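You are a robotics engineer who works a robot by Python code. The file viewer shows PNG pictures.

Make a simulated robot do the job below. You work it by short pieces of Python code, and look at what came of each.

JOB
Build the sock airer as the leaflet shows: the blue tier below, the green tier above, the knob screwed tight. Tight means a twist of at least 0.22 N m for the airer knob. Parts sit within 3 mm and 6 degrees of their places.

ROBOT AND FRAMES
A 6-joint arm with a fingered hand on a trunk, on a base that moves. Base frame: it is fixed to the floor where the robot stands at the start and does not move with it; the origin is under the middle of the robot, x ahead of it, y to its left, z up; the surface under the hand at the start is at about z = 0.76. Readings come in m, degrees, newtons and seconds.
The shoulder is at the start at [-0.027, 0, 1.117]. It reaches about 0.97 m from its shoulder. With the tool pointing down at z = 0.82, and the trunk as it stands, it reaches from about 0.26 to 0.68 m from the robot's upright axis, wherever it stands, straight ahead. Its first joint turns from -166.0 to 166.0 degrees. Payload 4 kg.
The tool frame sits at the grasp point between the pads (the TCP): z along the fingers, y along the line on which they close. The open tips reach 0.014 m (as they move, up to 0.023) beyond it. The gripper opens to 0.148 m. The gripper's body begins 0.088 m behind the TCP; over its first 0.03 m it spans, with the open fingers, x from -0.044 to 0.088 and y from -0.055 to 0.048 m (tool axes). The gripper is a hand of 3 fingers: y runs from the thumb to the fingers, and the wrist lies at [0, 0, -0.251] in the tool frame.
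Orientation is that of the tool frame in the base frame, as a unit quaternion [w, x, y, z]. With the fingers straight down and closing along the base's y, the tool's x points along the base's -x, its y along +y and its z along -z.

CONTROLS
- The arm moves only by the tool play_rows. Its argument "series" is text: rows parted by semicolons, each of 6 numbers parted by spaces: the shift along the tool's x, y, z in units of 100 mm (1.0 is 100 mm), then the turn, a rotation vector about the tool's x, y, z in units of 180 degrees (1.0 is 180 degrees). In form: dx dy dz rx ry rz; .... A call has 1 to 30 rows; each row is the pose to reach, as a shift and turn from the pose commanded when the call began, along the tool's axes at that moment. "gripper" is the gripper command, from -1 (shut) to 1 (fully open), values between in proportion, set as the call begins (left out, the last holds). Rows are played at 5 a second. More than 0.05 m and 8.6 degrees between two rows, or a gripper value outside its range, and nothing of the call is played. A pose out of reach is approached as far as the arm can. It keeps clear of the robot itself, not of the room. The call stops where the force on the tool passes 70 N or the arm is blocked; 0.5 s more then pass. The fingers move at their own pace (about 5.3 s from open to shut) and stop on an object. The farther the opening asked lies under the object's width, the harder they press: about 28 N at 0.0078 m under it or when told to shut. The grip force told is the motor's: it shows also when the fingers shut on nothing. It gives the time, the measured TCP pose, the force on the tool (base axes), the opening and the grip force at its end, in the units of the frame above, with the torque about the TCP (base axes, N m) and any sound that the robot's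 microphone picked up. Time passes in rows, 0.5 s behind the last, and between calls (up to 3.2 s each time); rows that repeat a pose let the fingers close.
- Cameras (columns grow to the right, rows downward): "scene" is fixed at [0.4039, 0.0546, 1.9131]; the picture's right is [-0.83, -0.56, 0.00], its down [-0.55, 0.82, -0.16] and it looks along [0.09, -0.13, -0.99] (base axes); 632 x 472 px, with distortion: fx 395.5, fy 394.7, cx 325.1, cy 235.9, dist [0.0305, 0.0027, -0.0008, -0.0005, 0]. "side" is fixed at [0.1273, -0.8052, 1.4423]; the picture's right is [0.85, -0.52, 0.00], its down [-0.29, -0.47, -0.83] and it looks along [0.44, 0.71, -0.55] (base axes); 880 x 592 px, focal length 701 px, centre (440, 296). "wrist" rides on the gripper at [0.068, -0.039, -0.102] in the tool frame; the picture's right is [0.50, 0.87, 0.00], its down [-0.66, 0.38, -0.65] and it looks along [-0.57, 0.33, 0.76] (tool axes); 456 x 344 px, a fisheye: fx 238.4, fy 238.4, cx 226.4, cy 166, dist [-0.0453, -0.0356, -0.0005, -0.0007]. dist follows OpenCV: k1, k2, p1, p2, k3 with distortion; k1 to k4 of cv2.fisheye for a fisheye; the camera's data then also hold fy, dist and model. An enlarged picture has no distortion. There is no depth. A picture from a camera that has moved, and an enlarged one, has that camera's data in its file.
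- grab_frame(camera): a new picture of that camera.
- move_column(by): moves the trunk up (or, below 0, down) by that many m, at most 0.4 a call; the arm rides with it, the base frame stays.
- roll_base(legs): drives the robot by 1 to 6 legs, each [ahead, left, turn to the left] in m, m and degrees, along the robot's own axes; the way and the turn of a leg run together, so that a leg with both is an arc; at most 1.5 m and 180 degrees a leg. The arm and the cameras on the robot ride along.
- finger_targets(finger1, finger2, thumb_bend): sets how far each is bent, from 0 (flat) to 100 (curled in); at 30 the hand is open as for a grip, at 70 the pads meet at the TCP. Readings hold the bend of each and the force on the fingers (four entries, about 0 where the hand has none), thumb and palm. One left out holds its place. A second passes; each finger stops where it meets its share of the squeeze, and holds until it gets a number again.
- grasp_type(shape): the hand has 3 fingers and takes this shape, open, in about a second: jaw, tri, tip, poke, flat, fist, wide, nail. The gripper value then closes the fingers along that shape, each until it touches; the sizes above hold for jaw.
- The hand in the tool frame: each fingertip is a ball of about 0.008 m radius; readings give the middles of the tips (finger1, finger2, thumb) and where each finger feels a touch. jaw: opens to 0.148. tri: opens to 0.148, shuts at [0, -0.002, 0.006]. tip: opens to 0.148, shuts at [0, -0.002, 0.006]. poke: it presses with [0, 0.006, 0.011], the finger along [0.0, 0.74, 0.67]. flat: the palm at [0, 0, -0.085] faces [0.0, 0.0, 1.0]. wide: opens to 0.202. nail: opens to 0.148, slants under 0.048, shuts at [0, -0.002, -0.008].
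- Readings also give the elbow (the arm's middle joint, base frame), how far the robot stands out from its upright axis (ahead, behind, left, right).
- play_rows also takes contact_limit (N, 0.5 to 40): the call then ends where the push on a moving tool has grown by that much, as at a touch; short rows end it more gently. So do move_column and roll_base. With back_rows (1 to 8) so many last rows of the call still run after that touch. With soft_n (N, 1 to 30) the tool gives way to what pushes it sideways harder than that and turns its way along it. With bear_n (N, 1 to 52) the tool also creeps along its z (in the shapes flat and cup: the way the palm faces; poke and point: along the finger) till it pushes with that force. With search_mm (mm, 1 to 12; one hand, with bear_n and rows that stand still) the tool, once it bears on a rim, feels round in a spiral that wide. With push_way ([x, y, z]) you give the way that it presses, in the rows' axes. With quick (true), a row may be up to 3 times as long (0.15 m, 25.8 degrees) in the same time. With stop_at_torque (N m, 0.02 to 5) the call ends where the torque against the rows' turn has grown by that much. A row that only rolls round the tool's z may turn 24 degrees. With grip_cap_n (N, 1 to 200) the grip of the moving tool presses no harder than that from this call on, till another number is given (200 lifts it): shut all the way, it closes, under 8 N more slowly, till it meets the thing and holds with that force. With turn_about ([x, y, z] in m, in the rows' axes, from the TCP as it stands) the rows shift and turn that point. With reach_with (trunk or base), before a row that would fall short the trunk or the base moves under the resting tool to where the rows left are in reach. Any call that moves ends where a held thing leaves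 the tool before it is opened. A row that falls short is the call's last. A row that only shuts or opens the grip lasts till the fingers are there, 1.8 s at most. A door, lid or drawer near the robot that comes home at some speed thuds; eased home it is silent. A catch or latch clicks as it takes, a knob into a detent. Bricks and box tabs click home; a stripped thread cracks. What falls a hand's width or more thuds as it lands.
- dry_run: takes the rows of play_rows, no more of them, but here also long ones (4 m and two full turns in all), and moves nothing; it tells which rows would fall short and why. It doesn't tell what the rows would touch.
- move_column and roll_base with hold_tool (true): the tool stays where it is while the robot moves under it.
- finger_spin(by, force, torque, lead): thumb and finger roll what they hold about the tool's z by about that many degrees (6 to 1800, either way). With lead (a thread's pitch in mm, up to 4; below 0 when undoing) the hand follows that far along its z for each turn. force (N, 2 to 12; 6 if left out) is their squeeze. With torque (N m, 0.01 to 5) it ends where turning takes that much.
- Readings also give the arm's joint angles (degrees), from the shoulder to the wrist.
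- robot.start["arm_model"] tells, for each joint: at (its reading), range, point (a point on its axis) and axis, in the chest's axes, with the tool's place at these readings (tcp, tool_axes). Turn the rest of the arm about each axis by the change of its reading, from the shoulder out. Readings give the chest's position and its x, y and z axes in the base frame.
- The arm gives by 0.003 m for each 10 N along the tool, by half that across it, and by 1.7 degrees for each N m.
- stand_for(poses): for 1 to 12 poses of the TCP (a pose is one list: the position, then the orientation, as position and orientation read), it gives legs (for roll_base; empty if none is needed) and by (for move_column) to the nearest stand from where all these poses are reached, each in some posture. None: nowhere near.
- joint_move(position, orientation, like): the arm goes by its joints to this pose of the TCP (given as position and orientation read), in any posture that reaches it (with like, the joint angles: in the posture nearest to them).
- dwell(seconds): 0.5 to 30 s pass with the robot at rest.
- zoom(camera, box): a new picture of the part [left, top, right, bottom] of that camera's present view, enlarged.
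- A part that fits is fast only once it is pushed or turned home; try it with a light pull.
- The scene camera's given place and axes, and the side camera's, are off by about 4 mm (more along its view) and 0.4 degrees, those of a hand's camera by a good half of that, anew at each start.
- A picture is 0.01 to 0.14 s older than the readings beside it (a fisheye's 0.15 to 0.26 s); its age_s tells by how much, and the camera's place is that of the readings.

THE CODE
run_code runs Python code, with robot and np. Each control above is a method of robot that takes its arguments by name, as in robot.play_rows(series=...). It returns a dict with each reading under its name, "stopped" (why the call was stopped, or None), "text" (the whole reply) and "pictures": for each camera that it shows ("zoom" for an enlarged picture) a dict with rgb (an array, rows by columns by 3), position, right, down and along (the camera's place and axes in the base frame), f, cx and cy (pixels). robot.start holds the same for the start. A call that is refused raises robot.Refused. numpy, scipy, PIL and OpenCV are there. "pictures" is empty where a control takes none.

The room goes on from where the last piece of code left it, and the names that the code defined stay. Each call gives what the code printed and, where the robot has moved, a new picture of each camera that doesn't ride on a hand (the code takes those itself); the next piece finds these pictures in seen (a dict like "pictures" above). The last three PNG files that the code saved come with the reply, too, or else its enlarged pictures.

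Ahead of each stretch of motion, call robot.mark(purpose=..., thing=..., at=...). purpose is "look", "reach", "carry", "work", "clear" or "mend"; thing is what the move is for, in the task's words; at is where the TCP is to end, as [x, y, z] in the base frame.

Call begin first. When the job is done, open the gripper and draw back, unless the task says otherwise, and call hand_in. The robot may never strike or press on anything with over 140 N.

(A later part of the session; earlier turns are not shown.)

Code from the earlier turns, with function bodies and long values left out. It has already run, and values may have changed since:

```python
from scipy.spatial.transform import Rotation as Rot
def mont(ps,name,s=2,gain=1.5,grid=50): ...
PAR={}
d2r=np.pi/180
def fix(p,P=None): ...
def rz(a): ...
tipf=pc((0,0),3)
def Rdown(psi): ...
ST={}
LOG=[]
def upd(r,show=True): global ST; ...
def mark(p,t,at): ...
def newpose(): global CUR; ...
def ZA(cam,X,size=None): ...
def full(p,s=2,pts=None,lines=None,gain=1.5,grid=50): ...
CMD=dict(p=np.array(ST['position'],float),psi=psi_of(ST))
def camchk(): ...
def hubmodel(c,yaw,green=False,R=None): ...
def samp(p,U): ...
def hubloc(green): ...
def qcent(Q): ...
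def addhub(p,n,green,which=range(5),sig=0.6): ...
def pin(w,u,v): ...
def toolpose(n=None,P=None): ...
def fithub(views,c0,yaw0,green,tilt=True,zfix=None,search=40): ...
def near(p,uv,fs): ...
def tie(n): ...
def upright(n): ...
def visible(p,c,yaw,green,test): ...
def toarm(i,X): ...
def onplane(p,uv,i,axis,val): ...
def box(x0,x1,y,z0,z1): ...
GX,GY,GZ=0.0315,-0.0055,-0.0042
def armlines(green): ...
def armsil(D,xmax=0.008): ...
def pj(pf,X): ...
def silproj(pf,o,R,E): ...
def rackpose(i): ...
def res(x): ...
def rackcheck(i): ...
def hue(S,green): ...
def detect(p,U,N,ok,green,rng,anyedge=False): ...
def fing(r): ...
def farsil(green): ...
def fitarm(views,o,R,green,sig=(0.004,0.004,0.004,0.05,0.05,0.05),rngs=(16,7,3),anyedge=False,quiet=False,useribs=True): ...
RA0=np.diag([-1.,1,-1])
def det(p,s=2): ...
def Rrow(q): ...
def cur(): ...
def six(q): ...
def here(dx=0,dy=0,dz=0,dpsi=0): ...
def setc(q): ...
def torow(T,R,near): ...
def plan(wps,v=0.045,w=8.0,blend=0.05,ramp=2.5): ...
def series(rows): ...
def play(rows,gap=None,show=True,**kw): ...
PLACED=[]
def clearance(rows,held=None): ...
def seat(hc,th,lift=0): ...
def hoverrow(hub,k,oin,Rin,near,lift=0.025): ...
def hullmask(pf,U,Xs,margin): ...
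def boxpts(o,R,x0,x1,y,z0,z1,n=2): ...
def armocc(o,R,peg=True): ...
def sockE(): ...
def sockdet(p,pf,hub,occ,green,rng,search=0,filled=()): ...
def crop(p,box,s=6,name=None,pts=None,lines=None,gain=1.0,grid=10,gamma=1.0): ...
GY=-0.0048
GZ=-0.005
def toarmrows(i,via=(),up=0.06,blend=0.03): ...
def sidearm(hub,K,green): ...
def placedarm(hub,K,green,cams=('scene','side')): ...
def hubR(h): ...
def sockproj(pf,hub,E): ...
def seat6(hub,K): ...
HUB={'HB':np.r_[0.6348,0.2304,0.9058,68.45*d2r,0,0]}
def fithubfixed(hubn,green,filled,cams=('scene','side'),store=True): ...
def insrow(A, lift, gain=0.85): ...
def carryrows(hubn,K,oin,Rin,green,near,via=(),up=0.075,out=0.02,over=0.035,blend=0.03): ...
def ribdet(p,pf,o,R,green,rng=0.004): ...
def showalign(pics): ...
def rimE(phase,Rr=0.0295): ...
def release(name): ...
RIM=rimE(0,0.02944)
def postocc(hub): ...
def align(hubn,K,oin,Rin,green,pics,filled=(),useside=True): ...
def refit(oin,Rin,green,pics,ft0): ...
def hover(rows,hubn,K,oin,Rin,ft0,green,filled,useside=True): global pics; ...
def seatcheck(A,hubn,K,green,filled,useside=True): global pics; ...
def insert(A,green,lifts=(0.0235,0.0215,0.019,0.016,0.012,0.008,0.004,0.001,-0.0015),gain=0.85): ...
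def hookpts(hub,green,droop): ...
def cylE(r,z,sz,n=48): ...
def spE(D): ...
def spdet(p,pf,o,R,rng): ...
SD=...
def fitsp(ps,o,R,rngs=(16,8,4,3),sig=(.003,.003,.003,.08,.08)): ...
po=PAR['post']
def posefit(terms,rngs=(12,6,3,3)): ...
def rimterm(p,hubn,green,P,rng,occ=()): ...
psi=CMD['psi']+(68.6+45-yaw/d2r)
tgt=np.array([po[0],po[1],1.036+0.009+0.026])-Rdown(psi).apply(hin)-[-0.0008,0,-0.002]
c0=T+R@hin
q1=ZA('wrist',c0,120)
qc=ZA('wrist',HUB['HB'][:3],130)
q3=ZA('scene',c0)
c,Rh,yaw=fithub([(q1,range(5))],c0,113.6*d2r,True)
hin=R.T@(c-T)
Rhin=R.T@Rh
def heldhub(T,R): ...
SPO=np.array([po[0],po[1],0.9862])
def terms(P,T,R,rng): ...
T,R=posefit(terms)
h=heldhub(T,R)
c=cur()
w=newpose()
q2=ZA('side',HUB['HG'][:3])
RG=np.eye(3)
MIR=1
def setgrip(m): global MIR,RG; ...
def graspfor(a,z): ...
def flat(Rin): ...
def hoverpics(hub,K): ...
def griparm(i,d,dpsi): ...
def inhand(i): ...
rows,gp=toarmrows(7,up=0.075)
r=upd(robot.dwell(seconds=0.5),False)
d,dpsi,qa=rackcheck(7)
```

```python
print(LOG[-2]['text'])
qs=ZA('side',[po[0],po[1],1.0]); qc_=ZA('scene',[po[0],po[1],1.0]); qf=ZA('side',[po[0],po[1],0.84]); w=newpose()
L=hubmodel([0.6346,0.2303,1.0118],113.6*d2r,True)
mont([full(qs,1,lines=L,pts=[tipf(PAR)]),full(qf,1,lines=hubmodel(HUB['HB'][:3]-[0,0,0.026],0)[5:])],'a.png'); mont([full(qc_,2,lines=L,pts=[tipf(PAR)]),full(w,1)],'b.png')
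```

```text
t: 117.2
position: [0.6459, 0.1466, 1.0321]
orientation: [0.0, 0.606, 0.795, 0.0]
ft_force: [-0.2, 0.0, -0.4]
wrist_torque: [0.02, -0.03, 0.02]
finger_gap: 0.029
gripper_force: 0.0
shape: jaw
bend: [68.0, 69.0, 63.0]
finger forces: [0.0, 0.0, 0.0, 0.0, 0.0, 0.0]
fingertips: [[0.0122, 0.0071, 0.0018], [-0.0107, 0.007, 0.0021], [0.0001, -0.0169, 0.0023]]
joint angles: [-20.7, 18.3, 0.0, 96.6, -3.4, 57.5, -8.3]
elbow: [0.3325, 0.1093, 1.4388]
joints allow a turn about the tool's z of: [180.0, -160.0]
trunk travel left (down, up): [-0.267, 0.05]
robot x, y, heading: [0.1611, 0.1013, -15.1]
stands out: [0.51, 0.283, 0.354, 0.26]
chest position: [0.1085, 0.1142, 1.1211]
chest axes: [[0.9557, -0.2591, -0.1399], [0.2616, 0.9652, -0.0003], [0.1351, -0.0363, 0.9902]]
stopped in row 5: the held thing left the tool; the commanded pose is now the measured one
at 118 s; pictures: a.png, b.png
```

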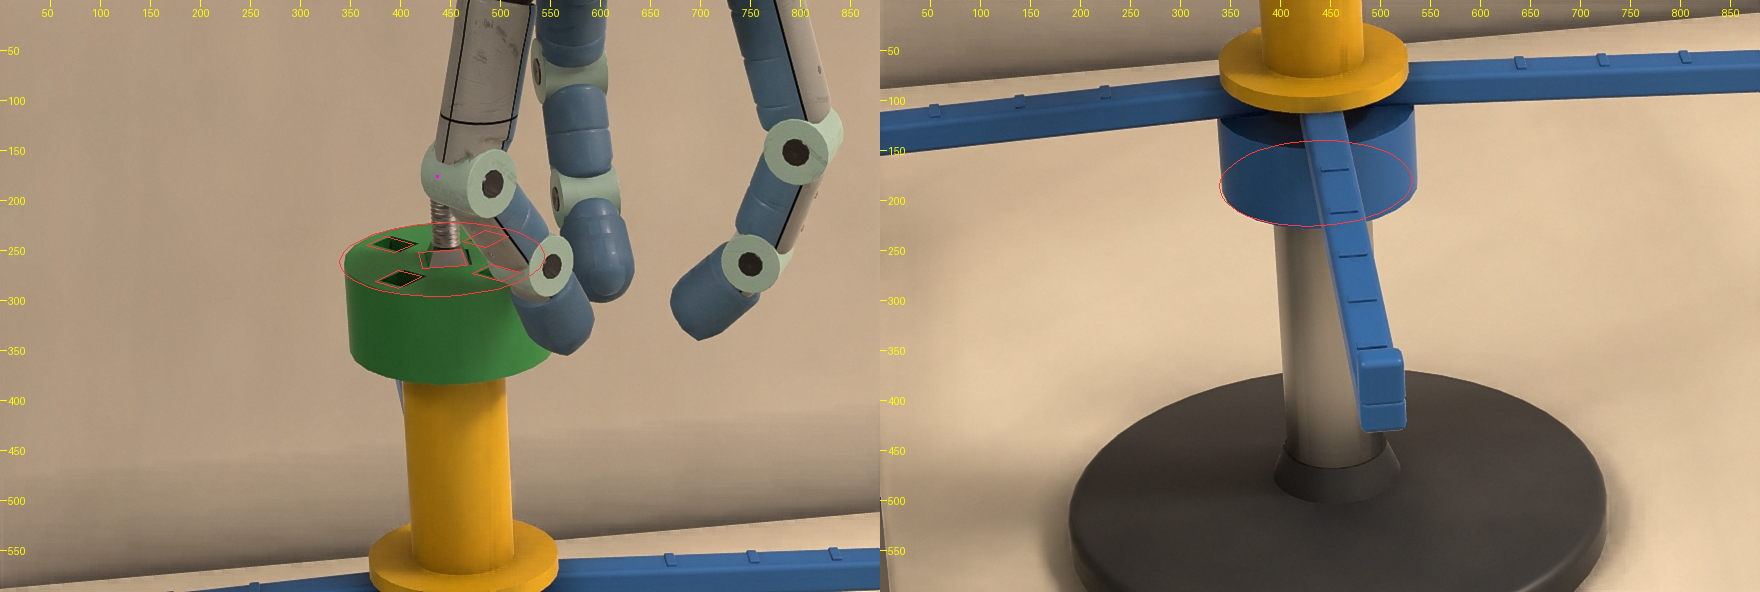

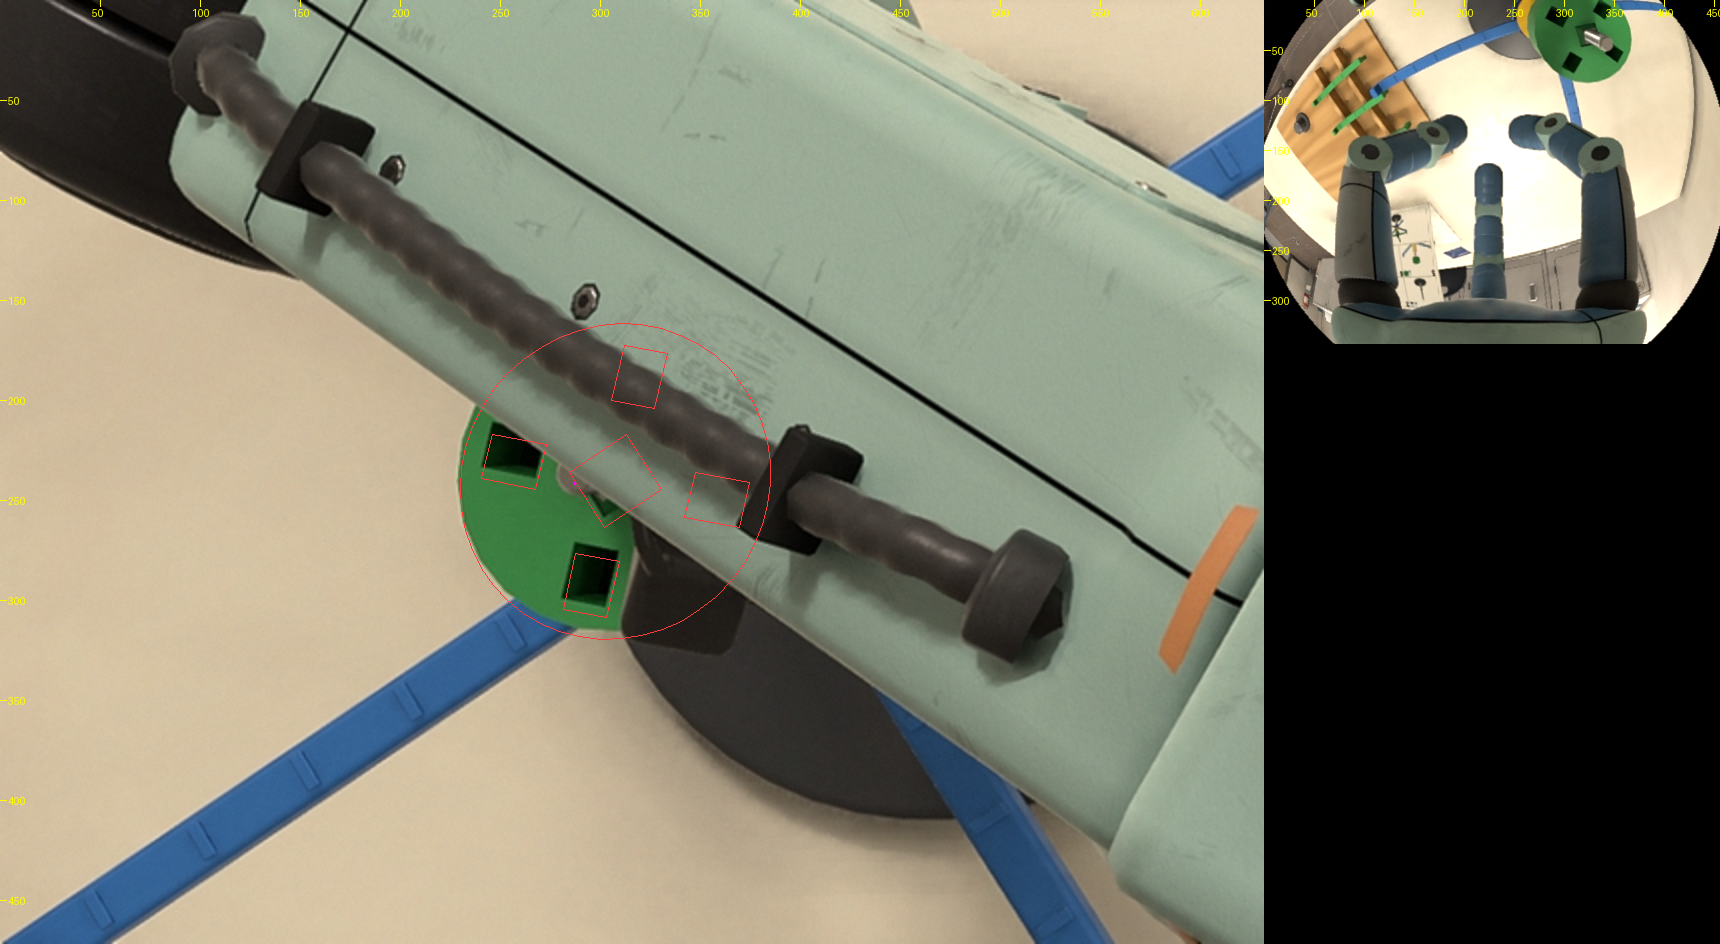

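```python
print(CMD); OFF_RACK=np.zeros(3); OFF_POST=np.zeros(3)
gp,gpsi=graspfor(PAR['arm7'],PAR['armz'][0]+0.0005)
rows=plan([[0.66,0.02,1.0,90],[gp[0],gp[1],gp[2]+0.07,gpsi],[gp[0],gp[1],gp[2]+0.022,gpsi]],blend=[0.06,0.03,0]); print(len(rows)); clearance(rows)
mark('reach','green arm',gp)
r=play(rows); r=upd(robot.dwell(seconds=0.5),False); fing(r)
d,dpsi,qa=rackcheck(7); fithubfixed('HG',1,[])
sh=HUB['HG'][:2]-[0.6346,0.2303]; PAR['post'][:2]+=sh; HUB['HB'][:2]+=sh; po=PAR['post']
[placedarm(HUB['HB'],k,0,('scene',)) for k in(-1,0,1,2)]
q=ZA('side',HUB['HB'][:3]+[0,0,.04],240); q2=ZA('scene',HUB['HB'][:3],190); L=hookpts(HUB['HB'],0,2.35)
mont([full(q,1,lines=L),full(q2,2,lines=L)],'a.png'); mont([det(qa),full(ZA('scene',HUB['HG'][:3]),2,lines=hubmodel(HUB['HG'],HUB['HG'][3],True),pts=[tipf(PAR)])],'b.png')
```

```text
{'p': array([0.6459, 0.1466, 1.0321]), 'psi': 105.36605102683369, 'tilt': array([0., 0.])}
12
room mm (hand, bar): {'post': (np.float64(37.3), None), 'hub': (np.float64(27.8), None), 'arm-21': (np.float64(110.3), None), 'arm158': (np.float64(123.2), None), 'arm68': (np.float64(125.0), None), 'arm248': (np.float64(85.7), None)}
t 120.4 pos [0.6884, -0.1456, 0.8257] psi 70.62 zax [ 0.0028 -0.0005 -1.    ] F [0.6, 0.4, -0.7] T [-0.02, -0.01, 0.01] gap 0.028 gf 0.1 stop None
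    meas-cmd mm [ 1.0289  0.1336 -0.4359] J [9.4, 48.4, 0.0, 78.5, 1.9, 45.1, -6.4] chest z 1.1211 ff [0.0, 0.0, 0.0, 0.0, 0.0, 0.0]
   tips [[0.0187, 0.0115, 0.0062], [-0.0185, 0.0115, 0.0046], [0.0002, -0.0226, 0.0062]] bend [63.0, 63.0, 62.0] ff [0.0, 0.0, 0.0, 0.0, 0.0, 0.0]
  arm fit n [[39, 13, 10, 10], [29, 0, 0, 0]] ribs [(0, -0.2), (0, -0.3), (1, 0.9), (2, 1.6)] med px 0.14 d mm [-0.1201  1.1785  1.0264] deg [-0.0005  0.     -0.0557]
to grasp mm [ -0.6242   0.067  -21.2721] dpsi -0.41
HG n [169, 186] [0.6357 0.2289 1.0122] d mm [ 0.0504  0.1561 -0.049 ] yaw,tilt [112.9618  -0.0586   0.102 ]
arm -1 n [77] across/up mm [-0.5758 -1.2198] droop, yaw to hub [-0.982  -1.1843] med 0.12
arm 0 n [68] across/up mm [0.198  0.2717] droop, yaw to hub [-1.6916  0.2167] med 0.12
arm 1 n [79] across/up mm [0.1306 0.6292] droop, yaw to hub [-1.0166  0.5579] med 0.27
arm 2 n [78] across/up mm [-0.3426  0.2508] droop, yaw to hub [-1.7358 -1.1501] med 0.39
at 121 s; pictures: scene, side
```

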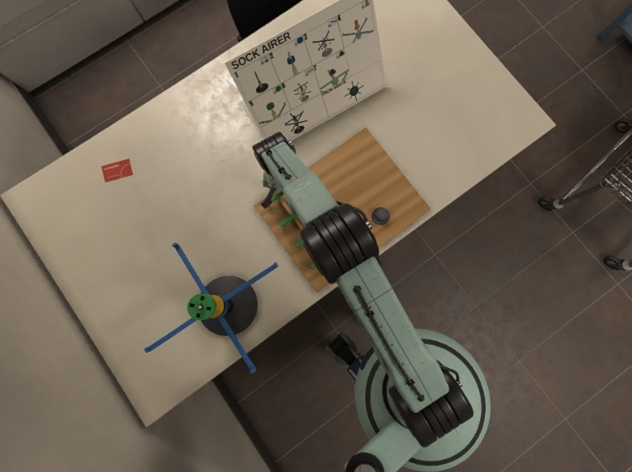

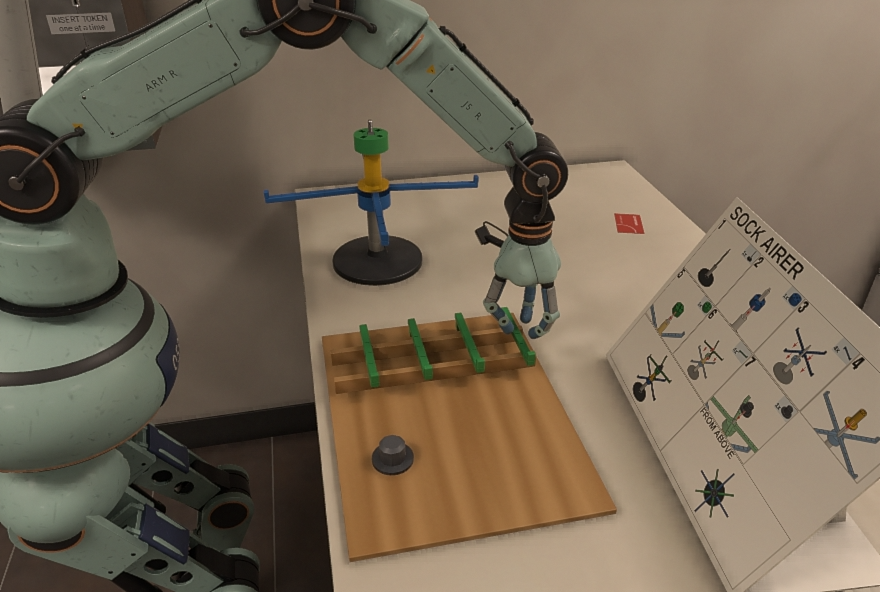

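View /workdir/runs/start0/a.png

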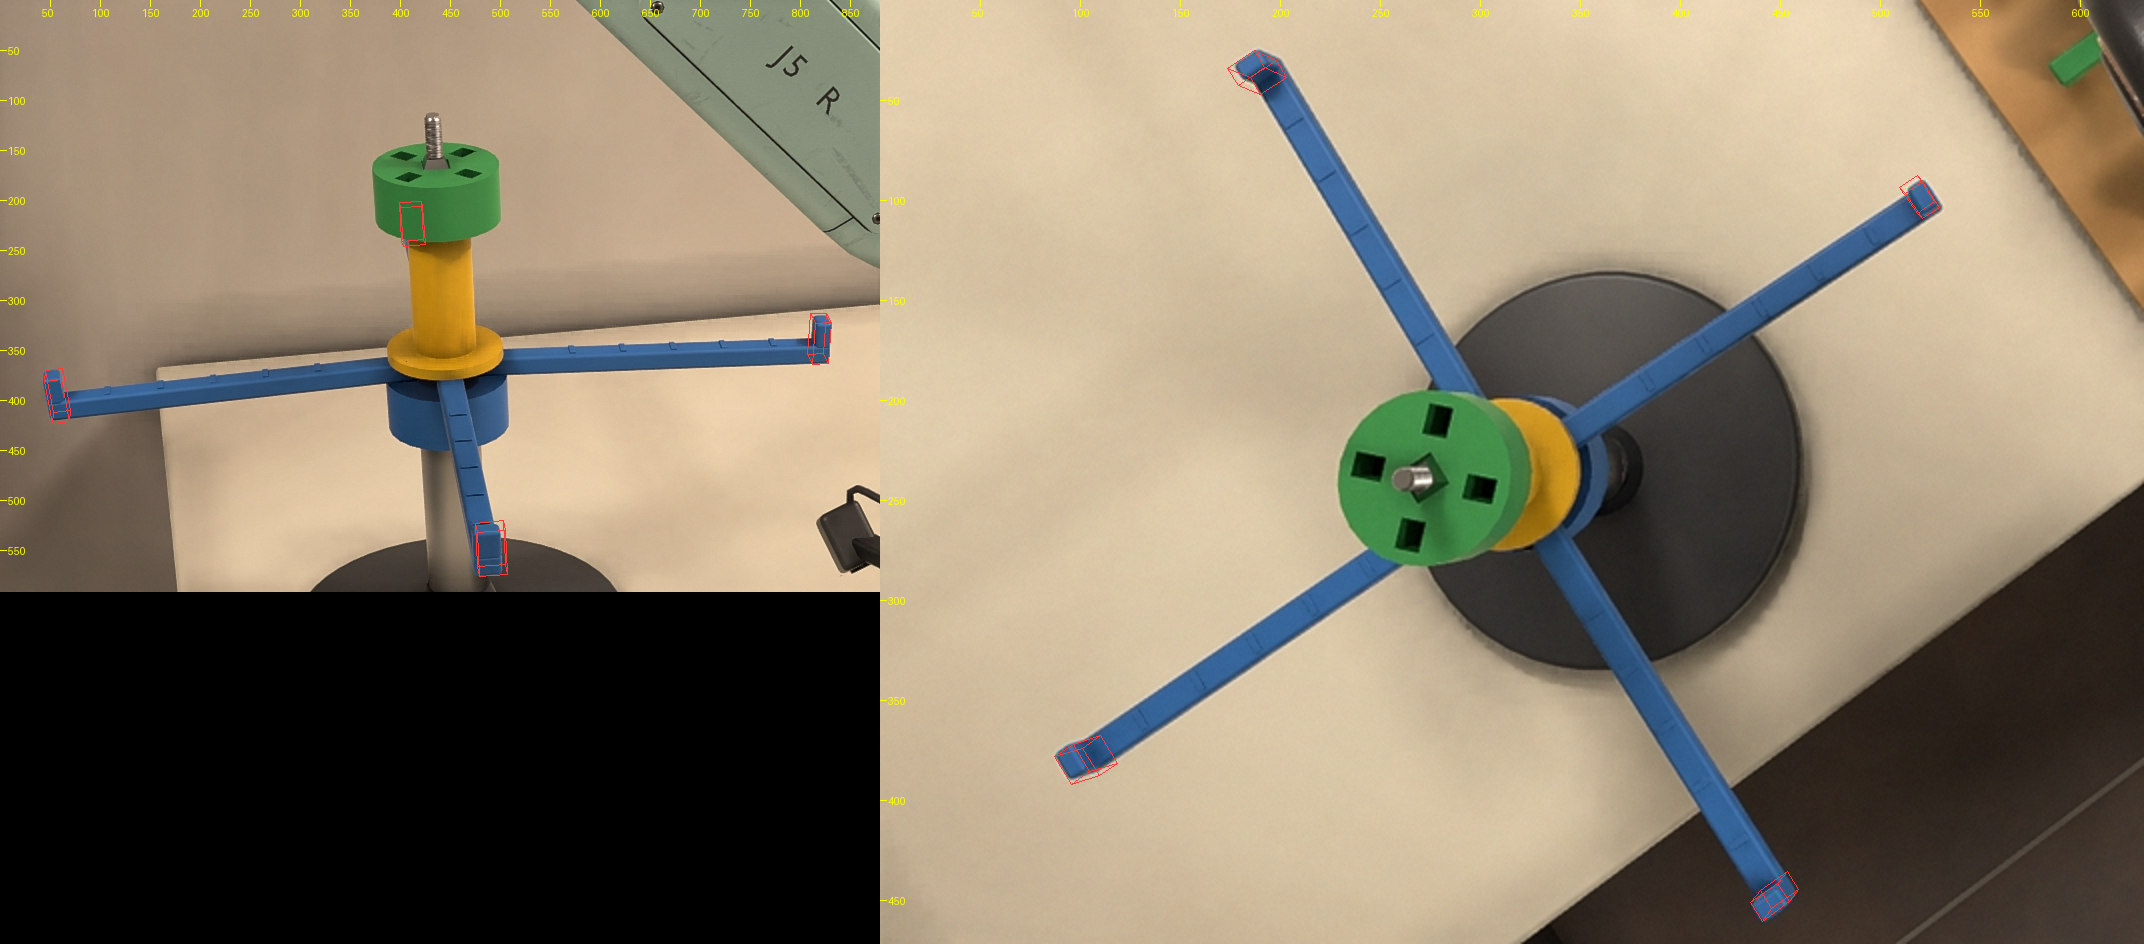

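View /workdir/runs/start0/b.png

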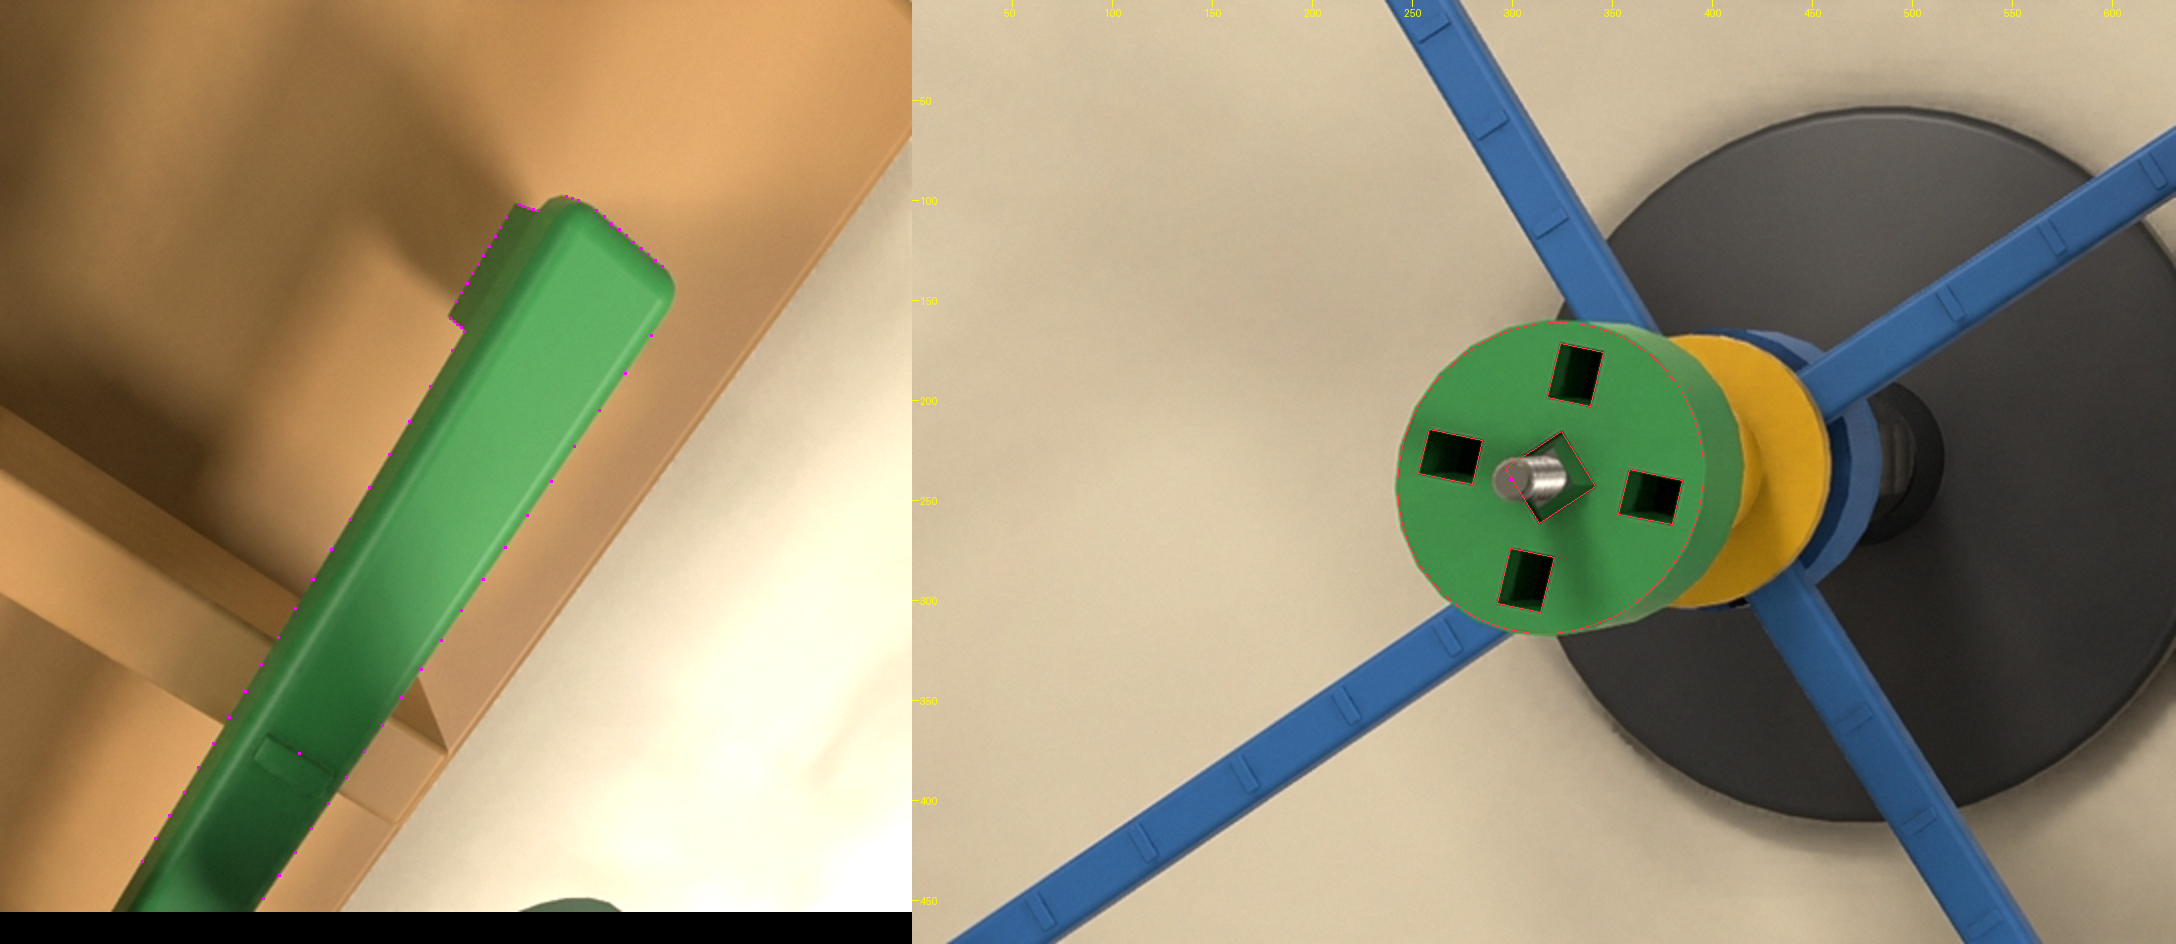

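```python
import inspect
print(d,dpsi,cur(),PLACED)
```

```text
[-0.0006  0.0001 -0.0213] -0.40987664222967624 [ 0.6874 -0.1457  0.8261 70.3167  0.      0.    ] [(-21.5, np.float64(0.9153223263683703), 0.185), (158.5, np.float64(0.9153223263683703), 0.185), (68.5, np.float64(0.9153223263683703), 0.185), (248.5, np.float64(0.9153223263683703), 0.185)]
at 121 s; pictures: none, as the robot has not moved
```

```python
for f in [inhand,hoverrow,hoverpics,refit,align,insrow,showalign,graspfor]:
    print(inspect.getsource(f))
oin,Rin,ft0=griparm(7,d,dpsi)
rows=carryrows('HG',2,oin,flat(Rin),1,113,via=[],up=0.12,out=0.03,over=0.025)
print(rows)
```

```text
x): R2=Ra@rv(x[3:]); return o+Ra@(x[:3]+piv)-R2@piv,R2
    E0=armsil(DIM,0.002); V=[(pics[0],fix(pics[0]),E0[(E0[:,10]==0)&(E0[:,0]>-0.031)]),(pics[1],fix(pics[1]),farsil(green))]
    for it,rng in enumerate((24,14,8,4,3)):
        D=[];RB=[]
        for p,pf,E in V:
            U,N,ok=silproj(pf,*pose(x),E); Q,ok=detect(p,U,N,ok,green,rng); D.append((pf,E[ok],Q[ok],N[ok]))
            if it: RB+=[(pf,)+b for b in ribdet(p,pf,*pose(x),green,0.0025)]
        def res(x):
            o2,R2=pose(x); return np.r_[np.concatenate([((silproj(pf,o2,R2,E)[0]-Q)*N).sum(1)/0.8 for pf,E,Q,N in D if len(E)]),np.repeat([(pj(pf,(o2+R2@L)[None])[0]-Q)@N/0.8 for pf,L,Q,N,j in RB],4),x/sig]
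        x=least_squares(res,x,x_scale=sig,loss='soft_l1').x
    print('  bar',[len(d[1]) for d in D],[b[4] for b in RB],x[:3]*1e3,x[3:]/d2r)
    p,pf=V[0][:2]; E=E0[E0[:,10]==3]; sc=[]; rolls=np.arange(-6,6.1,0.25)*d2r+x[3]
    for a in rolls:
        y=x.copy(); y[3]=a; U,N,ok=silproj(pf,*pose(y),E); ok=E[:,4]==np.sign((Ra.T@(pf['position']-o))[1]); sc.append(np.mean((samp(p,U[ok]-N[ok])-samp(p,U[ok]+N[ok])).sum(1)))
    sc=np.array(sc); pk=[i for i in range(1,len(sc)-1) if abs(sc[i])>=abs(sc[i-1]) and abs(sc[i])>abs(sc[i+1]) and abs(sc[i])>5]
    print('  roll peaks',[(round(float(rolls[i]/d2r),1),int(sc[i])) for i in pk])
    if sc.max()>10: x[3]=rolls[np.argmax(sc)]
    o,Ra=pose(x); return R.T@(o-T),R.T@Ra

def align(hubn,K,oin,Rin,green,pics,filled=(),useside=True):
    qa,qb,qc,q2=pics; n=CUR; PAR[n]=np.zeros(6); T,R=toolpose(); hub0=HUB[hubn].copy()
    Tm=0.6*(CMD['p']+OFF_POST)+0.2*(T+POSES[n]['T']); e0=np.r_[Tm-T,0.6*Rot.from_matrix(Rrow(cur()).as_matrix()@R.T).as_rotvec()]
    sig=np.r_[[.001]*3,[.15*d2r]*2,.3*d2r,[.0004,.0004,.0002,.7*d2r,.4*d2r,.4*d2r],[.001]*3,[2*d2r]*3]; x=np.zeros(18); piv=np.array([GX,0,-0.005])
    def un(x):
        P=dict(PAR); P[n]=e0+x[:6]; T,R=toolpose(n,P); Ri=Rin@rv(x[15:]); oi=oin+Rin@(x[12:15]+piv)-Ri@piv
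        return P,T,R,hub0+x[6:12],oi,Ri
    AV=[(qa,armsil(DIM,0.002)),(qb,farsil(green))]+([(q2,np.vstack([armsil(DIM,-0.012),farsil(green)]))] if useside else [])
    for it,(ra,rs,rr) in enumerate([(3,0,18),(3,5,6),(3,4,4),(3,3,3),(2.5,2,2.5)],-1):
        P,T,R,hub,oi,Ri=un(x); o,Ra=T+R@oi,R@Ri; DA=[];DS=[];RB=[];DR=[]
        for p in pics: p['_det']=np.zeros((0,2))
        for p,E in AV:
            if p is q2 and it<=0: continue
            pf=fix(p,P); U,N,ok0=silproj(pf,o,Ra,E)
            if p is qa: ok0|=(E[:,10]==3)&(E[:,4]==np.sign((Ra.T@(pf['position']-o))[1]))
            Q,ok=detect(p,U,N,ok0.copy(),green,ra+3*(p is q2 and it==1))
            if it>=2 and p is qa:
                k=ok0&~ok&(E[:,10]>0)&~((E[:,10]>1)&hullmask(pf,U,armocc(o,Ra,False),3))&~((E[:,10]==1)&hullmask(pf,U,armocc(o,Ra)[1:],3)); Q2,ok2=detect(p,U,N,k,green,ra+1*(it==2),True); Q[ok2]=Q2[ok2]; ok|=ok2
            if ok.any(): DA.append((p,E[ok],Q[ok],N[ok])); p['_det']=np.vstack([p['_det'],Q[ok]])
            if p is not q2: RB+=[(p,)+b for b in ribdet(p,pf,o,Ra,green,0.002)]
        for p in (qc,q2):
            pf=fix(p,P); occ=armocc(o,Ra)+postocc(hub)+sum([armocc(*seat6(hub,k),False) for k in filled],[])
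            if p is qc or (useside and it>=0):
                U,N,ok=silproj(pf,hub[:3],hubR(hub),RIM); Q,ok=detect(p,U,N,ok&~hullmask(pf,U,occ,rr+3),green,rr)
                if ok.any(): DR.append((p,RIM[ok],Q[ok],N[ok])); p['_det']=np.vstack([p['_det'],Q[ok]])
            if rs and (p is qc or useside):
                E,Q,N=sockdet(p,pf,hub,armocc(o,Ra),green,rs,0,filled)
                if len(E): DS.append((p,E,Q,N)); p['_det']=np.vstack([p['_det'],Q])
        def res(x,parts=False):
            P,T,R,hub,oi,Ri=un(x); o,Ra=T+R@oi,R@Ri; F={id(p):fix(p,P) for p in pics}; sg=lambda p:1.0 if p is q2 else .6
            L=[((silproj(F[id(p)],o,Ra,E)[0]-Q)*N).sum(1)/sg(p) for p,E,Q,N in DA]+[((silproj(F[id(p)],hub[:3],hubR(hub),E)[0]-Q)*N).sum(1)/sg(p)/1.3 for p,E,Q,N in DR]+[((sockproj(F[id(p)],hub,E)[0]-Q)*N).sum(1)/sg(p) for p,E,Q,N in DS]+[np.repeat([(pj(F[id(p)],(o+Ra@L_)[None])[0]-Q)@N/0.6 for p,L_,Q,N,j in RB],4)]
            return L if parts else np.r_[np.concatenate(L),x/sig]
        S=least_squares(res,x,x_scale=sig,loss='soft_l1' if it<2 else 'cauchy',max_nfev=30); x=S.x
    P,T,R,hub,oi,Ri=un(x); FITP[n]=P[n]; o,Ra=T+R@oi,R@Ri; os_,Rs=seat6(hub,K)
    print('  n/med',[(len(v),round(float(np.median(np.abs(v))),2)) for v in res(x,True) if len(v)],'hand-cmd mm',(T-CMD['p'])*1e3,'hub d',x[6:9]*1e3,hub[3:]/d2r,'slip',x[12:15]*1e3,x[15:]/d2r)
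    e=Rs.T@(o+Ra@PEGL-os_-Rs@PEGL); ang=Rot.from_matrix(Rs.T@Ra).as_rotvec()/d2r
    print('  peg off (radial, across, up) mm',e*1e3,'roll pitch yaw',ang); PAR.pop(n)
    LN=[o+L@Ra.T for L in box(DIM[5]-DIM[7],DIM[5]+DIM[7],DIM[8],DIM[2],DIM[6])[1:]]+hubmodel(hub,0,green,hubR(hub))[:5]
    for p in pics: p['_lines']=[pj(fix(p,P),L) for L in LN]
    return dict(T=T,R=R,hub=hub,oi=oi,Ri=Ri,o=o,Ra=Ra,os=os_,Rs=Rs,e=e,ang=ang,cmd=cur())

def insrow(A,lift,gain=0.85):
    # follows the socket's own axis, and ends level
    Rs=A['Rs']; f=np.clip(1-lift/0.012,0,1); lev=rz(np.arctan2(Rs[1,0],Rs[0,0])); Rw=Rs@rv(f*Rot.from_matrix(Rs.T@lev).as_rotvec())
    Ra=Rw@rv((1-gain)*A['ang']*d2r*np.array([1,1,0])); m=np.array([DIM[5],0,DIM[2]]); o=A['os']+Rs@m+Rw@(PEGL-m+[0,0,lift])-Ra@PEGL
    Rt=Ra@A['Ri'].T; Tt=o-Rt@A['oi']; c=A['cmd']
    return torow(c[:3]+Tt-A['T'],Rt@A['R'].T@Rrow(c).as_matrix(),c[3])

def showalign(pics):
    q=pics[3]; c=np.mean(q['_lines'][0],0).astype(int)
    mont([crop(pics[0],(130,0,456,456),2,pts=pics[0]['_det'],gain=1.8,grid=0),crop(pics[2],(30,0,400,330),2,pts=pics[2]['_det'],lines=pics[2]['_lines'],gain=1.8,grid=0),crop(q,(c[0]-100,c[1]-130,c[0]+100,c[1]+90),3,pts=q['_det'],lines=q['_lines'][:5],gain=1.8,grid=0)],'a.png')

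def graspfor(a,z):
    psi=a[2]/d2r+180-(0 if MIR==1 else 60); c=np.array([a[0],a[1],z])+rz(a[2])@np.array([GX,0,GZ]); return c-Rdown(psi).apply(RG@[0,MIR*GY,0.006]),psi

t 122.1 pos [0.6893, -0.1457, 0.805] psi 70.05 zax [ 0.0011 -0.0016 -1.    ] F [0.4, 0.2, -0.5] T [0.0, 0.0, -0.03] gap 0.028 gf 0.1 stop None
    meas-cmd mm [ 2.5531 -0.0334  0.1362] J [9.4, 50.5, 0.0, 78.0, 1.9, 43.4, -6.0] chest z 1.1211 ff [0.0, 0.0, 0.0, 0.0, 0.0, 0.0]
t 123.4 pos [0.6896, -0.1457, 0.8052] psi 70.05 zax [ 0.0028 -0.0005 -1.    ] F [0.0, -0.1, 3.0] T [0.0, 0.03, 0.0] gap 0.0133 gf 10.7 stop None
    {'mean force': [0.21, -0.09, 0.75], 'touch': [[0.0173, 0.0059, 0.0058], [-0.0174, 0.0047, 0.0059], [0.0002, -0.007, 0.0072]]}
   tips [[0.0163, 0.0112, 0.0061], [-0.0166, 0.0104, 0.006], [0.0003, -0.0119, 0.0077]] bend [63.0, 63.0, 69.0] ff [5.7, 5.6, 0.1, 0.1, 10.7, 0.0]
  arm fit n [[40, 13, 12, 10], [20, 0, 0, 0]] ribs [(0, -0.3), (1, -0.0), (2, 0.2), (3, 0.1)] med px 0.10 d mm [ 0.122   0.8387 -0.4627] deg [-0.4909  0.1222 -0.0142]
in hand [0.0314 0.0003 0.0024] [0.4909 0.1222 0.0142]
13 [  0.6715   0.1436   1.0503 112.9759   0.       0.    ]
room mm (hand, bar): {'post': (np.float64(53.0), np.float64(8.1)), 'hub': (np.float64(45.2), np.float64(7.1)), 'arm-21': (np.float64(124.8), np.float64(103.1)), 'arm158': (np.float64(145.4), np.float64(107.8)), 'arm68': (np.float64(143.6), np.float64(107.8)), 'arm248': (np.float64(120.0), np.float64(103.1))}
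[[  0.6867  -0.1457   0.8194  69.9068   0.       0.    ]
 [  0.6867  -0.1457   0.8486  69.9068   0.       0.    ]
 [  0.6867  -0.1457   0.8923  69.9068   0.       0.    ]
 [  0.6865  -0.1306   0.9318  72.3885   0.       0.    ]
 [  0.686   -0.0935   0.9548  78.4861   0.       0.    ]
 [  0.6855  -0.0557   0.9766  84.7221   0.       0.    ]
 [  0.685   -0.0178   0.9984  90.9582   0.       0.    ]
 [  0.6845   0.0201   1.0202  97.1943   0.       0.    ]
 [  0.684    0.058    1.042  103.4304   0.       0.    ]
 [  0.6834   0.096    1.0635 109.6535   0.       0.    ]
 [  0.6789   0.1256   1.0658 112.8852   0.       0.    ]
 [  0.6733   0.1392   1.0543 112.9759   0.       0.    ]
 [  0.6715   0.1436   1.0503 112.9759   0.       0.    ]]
at 123 s; pictures: scene, side, b.png
```

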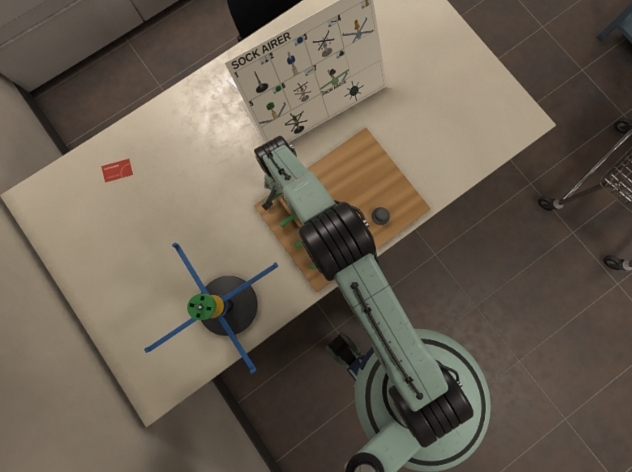

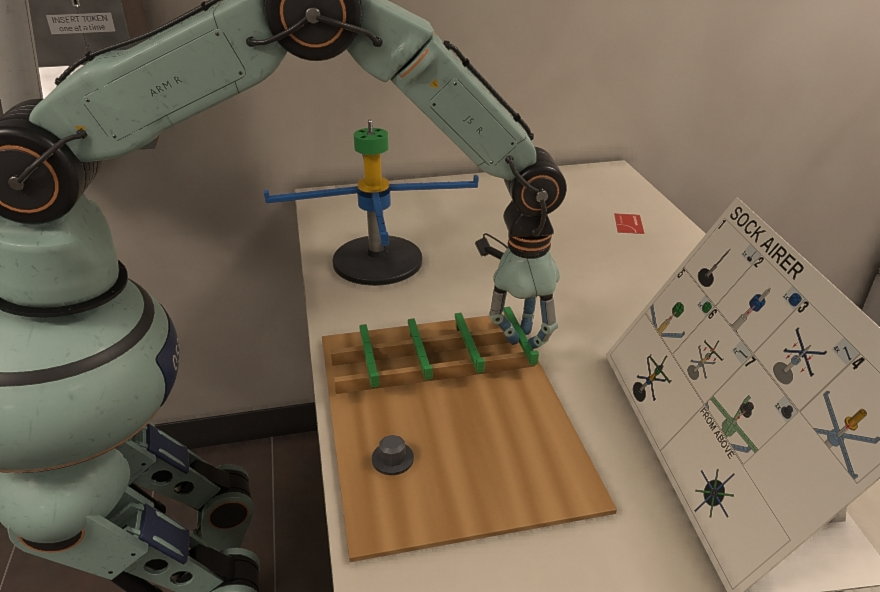

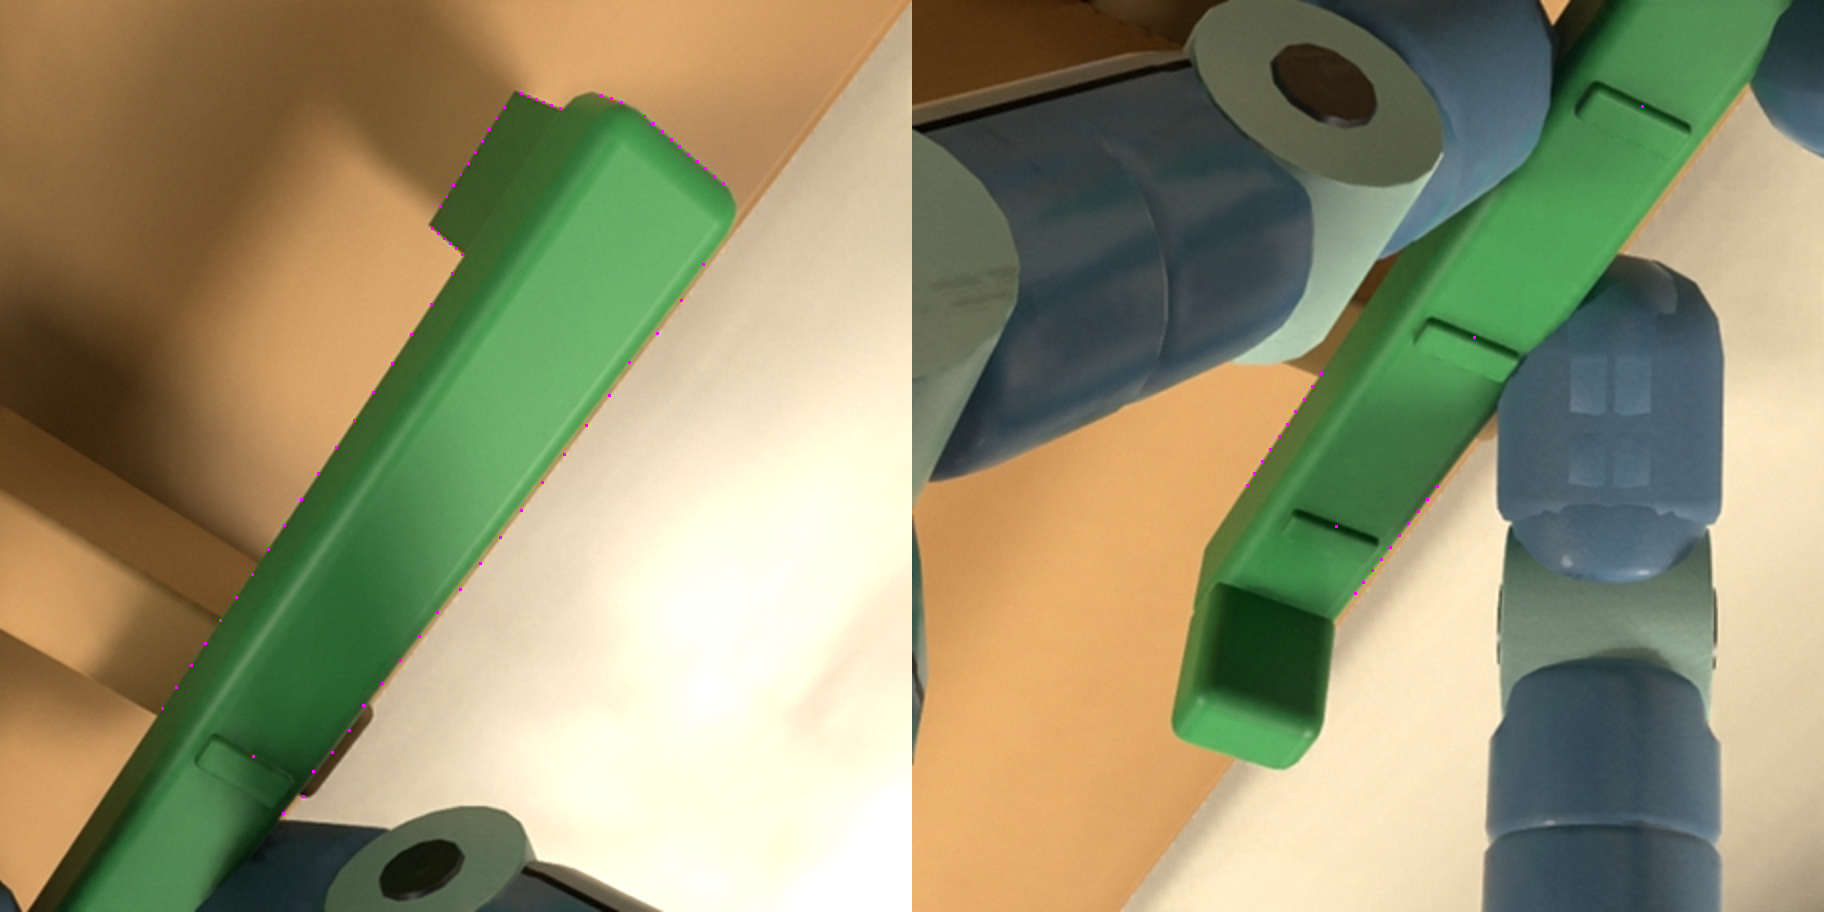

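```python
print(robot.dry_run(series=series(rows))['text'][:300])
A=hover(rows,'HG',2,oin,Rin,ft0,1,[],True)
```

```text
every row is in reach
fingertips at the last pose, as now bent (base frame): [[0.675, 0.163, 1.045], [0.689, 0.131, 1.045], [0.661, 0.138, 1.043]]
t 126.4 pos [0.6711, 0.1432, 1.0518] psi 112.84 zax [ 0.0017 -0.0011 -1.    ] F [-0.6, 0.0, 0.0] T [0.0, -0.01, -0.02] gap 0.0132 gf 11.5 stop None
    {'touch': [[0.0171, 0.0044, 0.0072], [-0.0161, 0.004, 0.0066], [0.0002, -0.0083, 0.0082]]}
    meas-cmd mm [-0.3685 -0.4204  1.4827] J [-20.2, 20.8, 0.0, 89.2, -3.2, 62.5, -16.7] chest z 1.1211 ff [5.5, 5.7, 0.0, 0.1, 11.1, 0.1]
   tips [[0.0168, 0.0102, 0.0059], [-0.0169, 0.0102, 0.0057], [-0.0001, -0.013, 0.0078]] bend [64.0, 64.0, 69.0] ff [5.5, 5.5, 0.1, 0.0, 11.1, 0.1]
  bar [29, 20] [0, 1, 2, 3] [ 0.2634 -1.0627 -1.2321] [ 2.9968 -0.0925  0.0694]
  roll peaks [(0.2, -43), (4.5, 72)]
  n/med [(58, 0.3), (20, 0.18), (70, 0.08), (47, 0.07), (77, 0.07), (95, 0.17), (146, 0.1), (16, 0.17)] hand-cmd mm [ 0.624  -2.0978  0.3967] hub d [-0.0377 -0.0054 -0.0203] [113.0441  -0.0088   0.1715] slip [-0.2577 -0.0824  0.313 ] [-0.0475  0.0206 -0.0047]
  peg off (radial, across, up) mm [ 2.1373 -0.9051 25.6691] roll pitch yaw [4.0944 0.0096 0.018 ]
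at 127 s; pictures: scene, side, a.png
```

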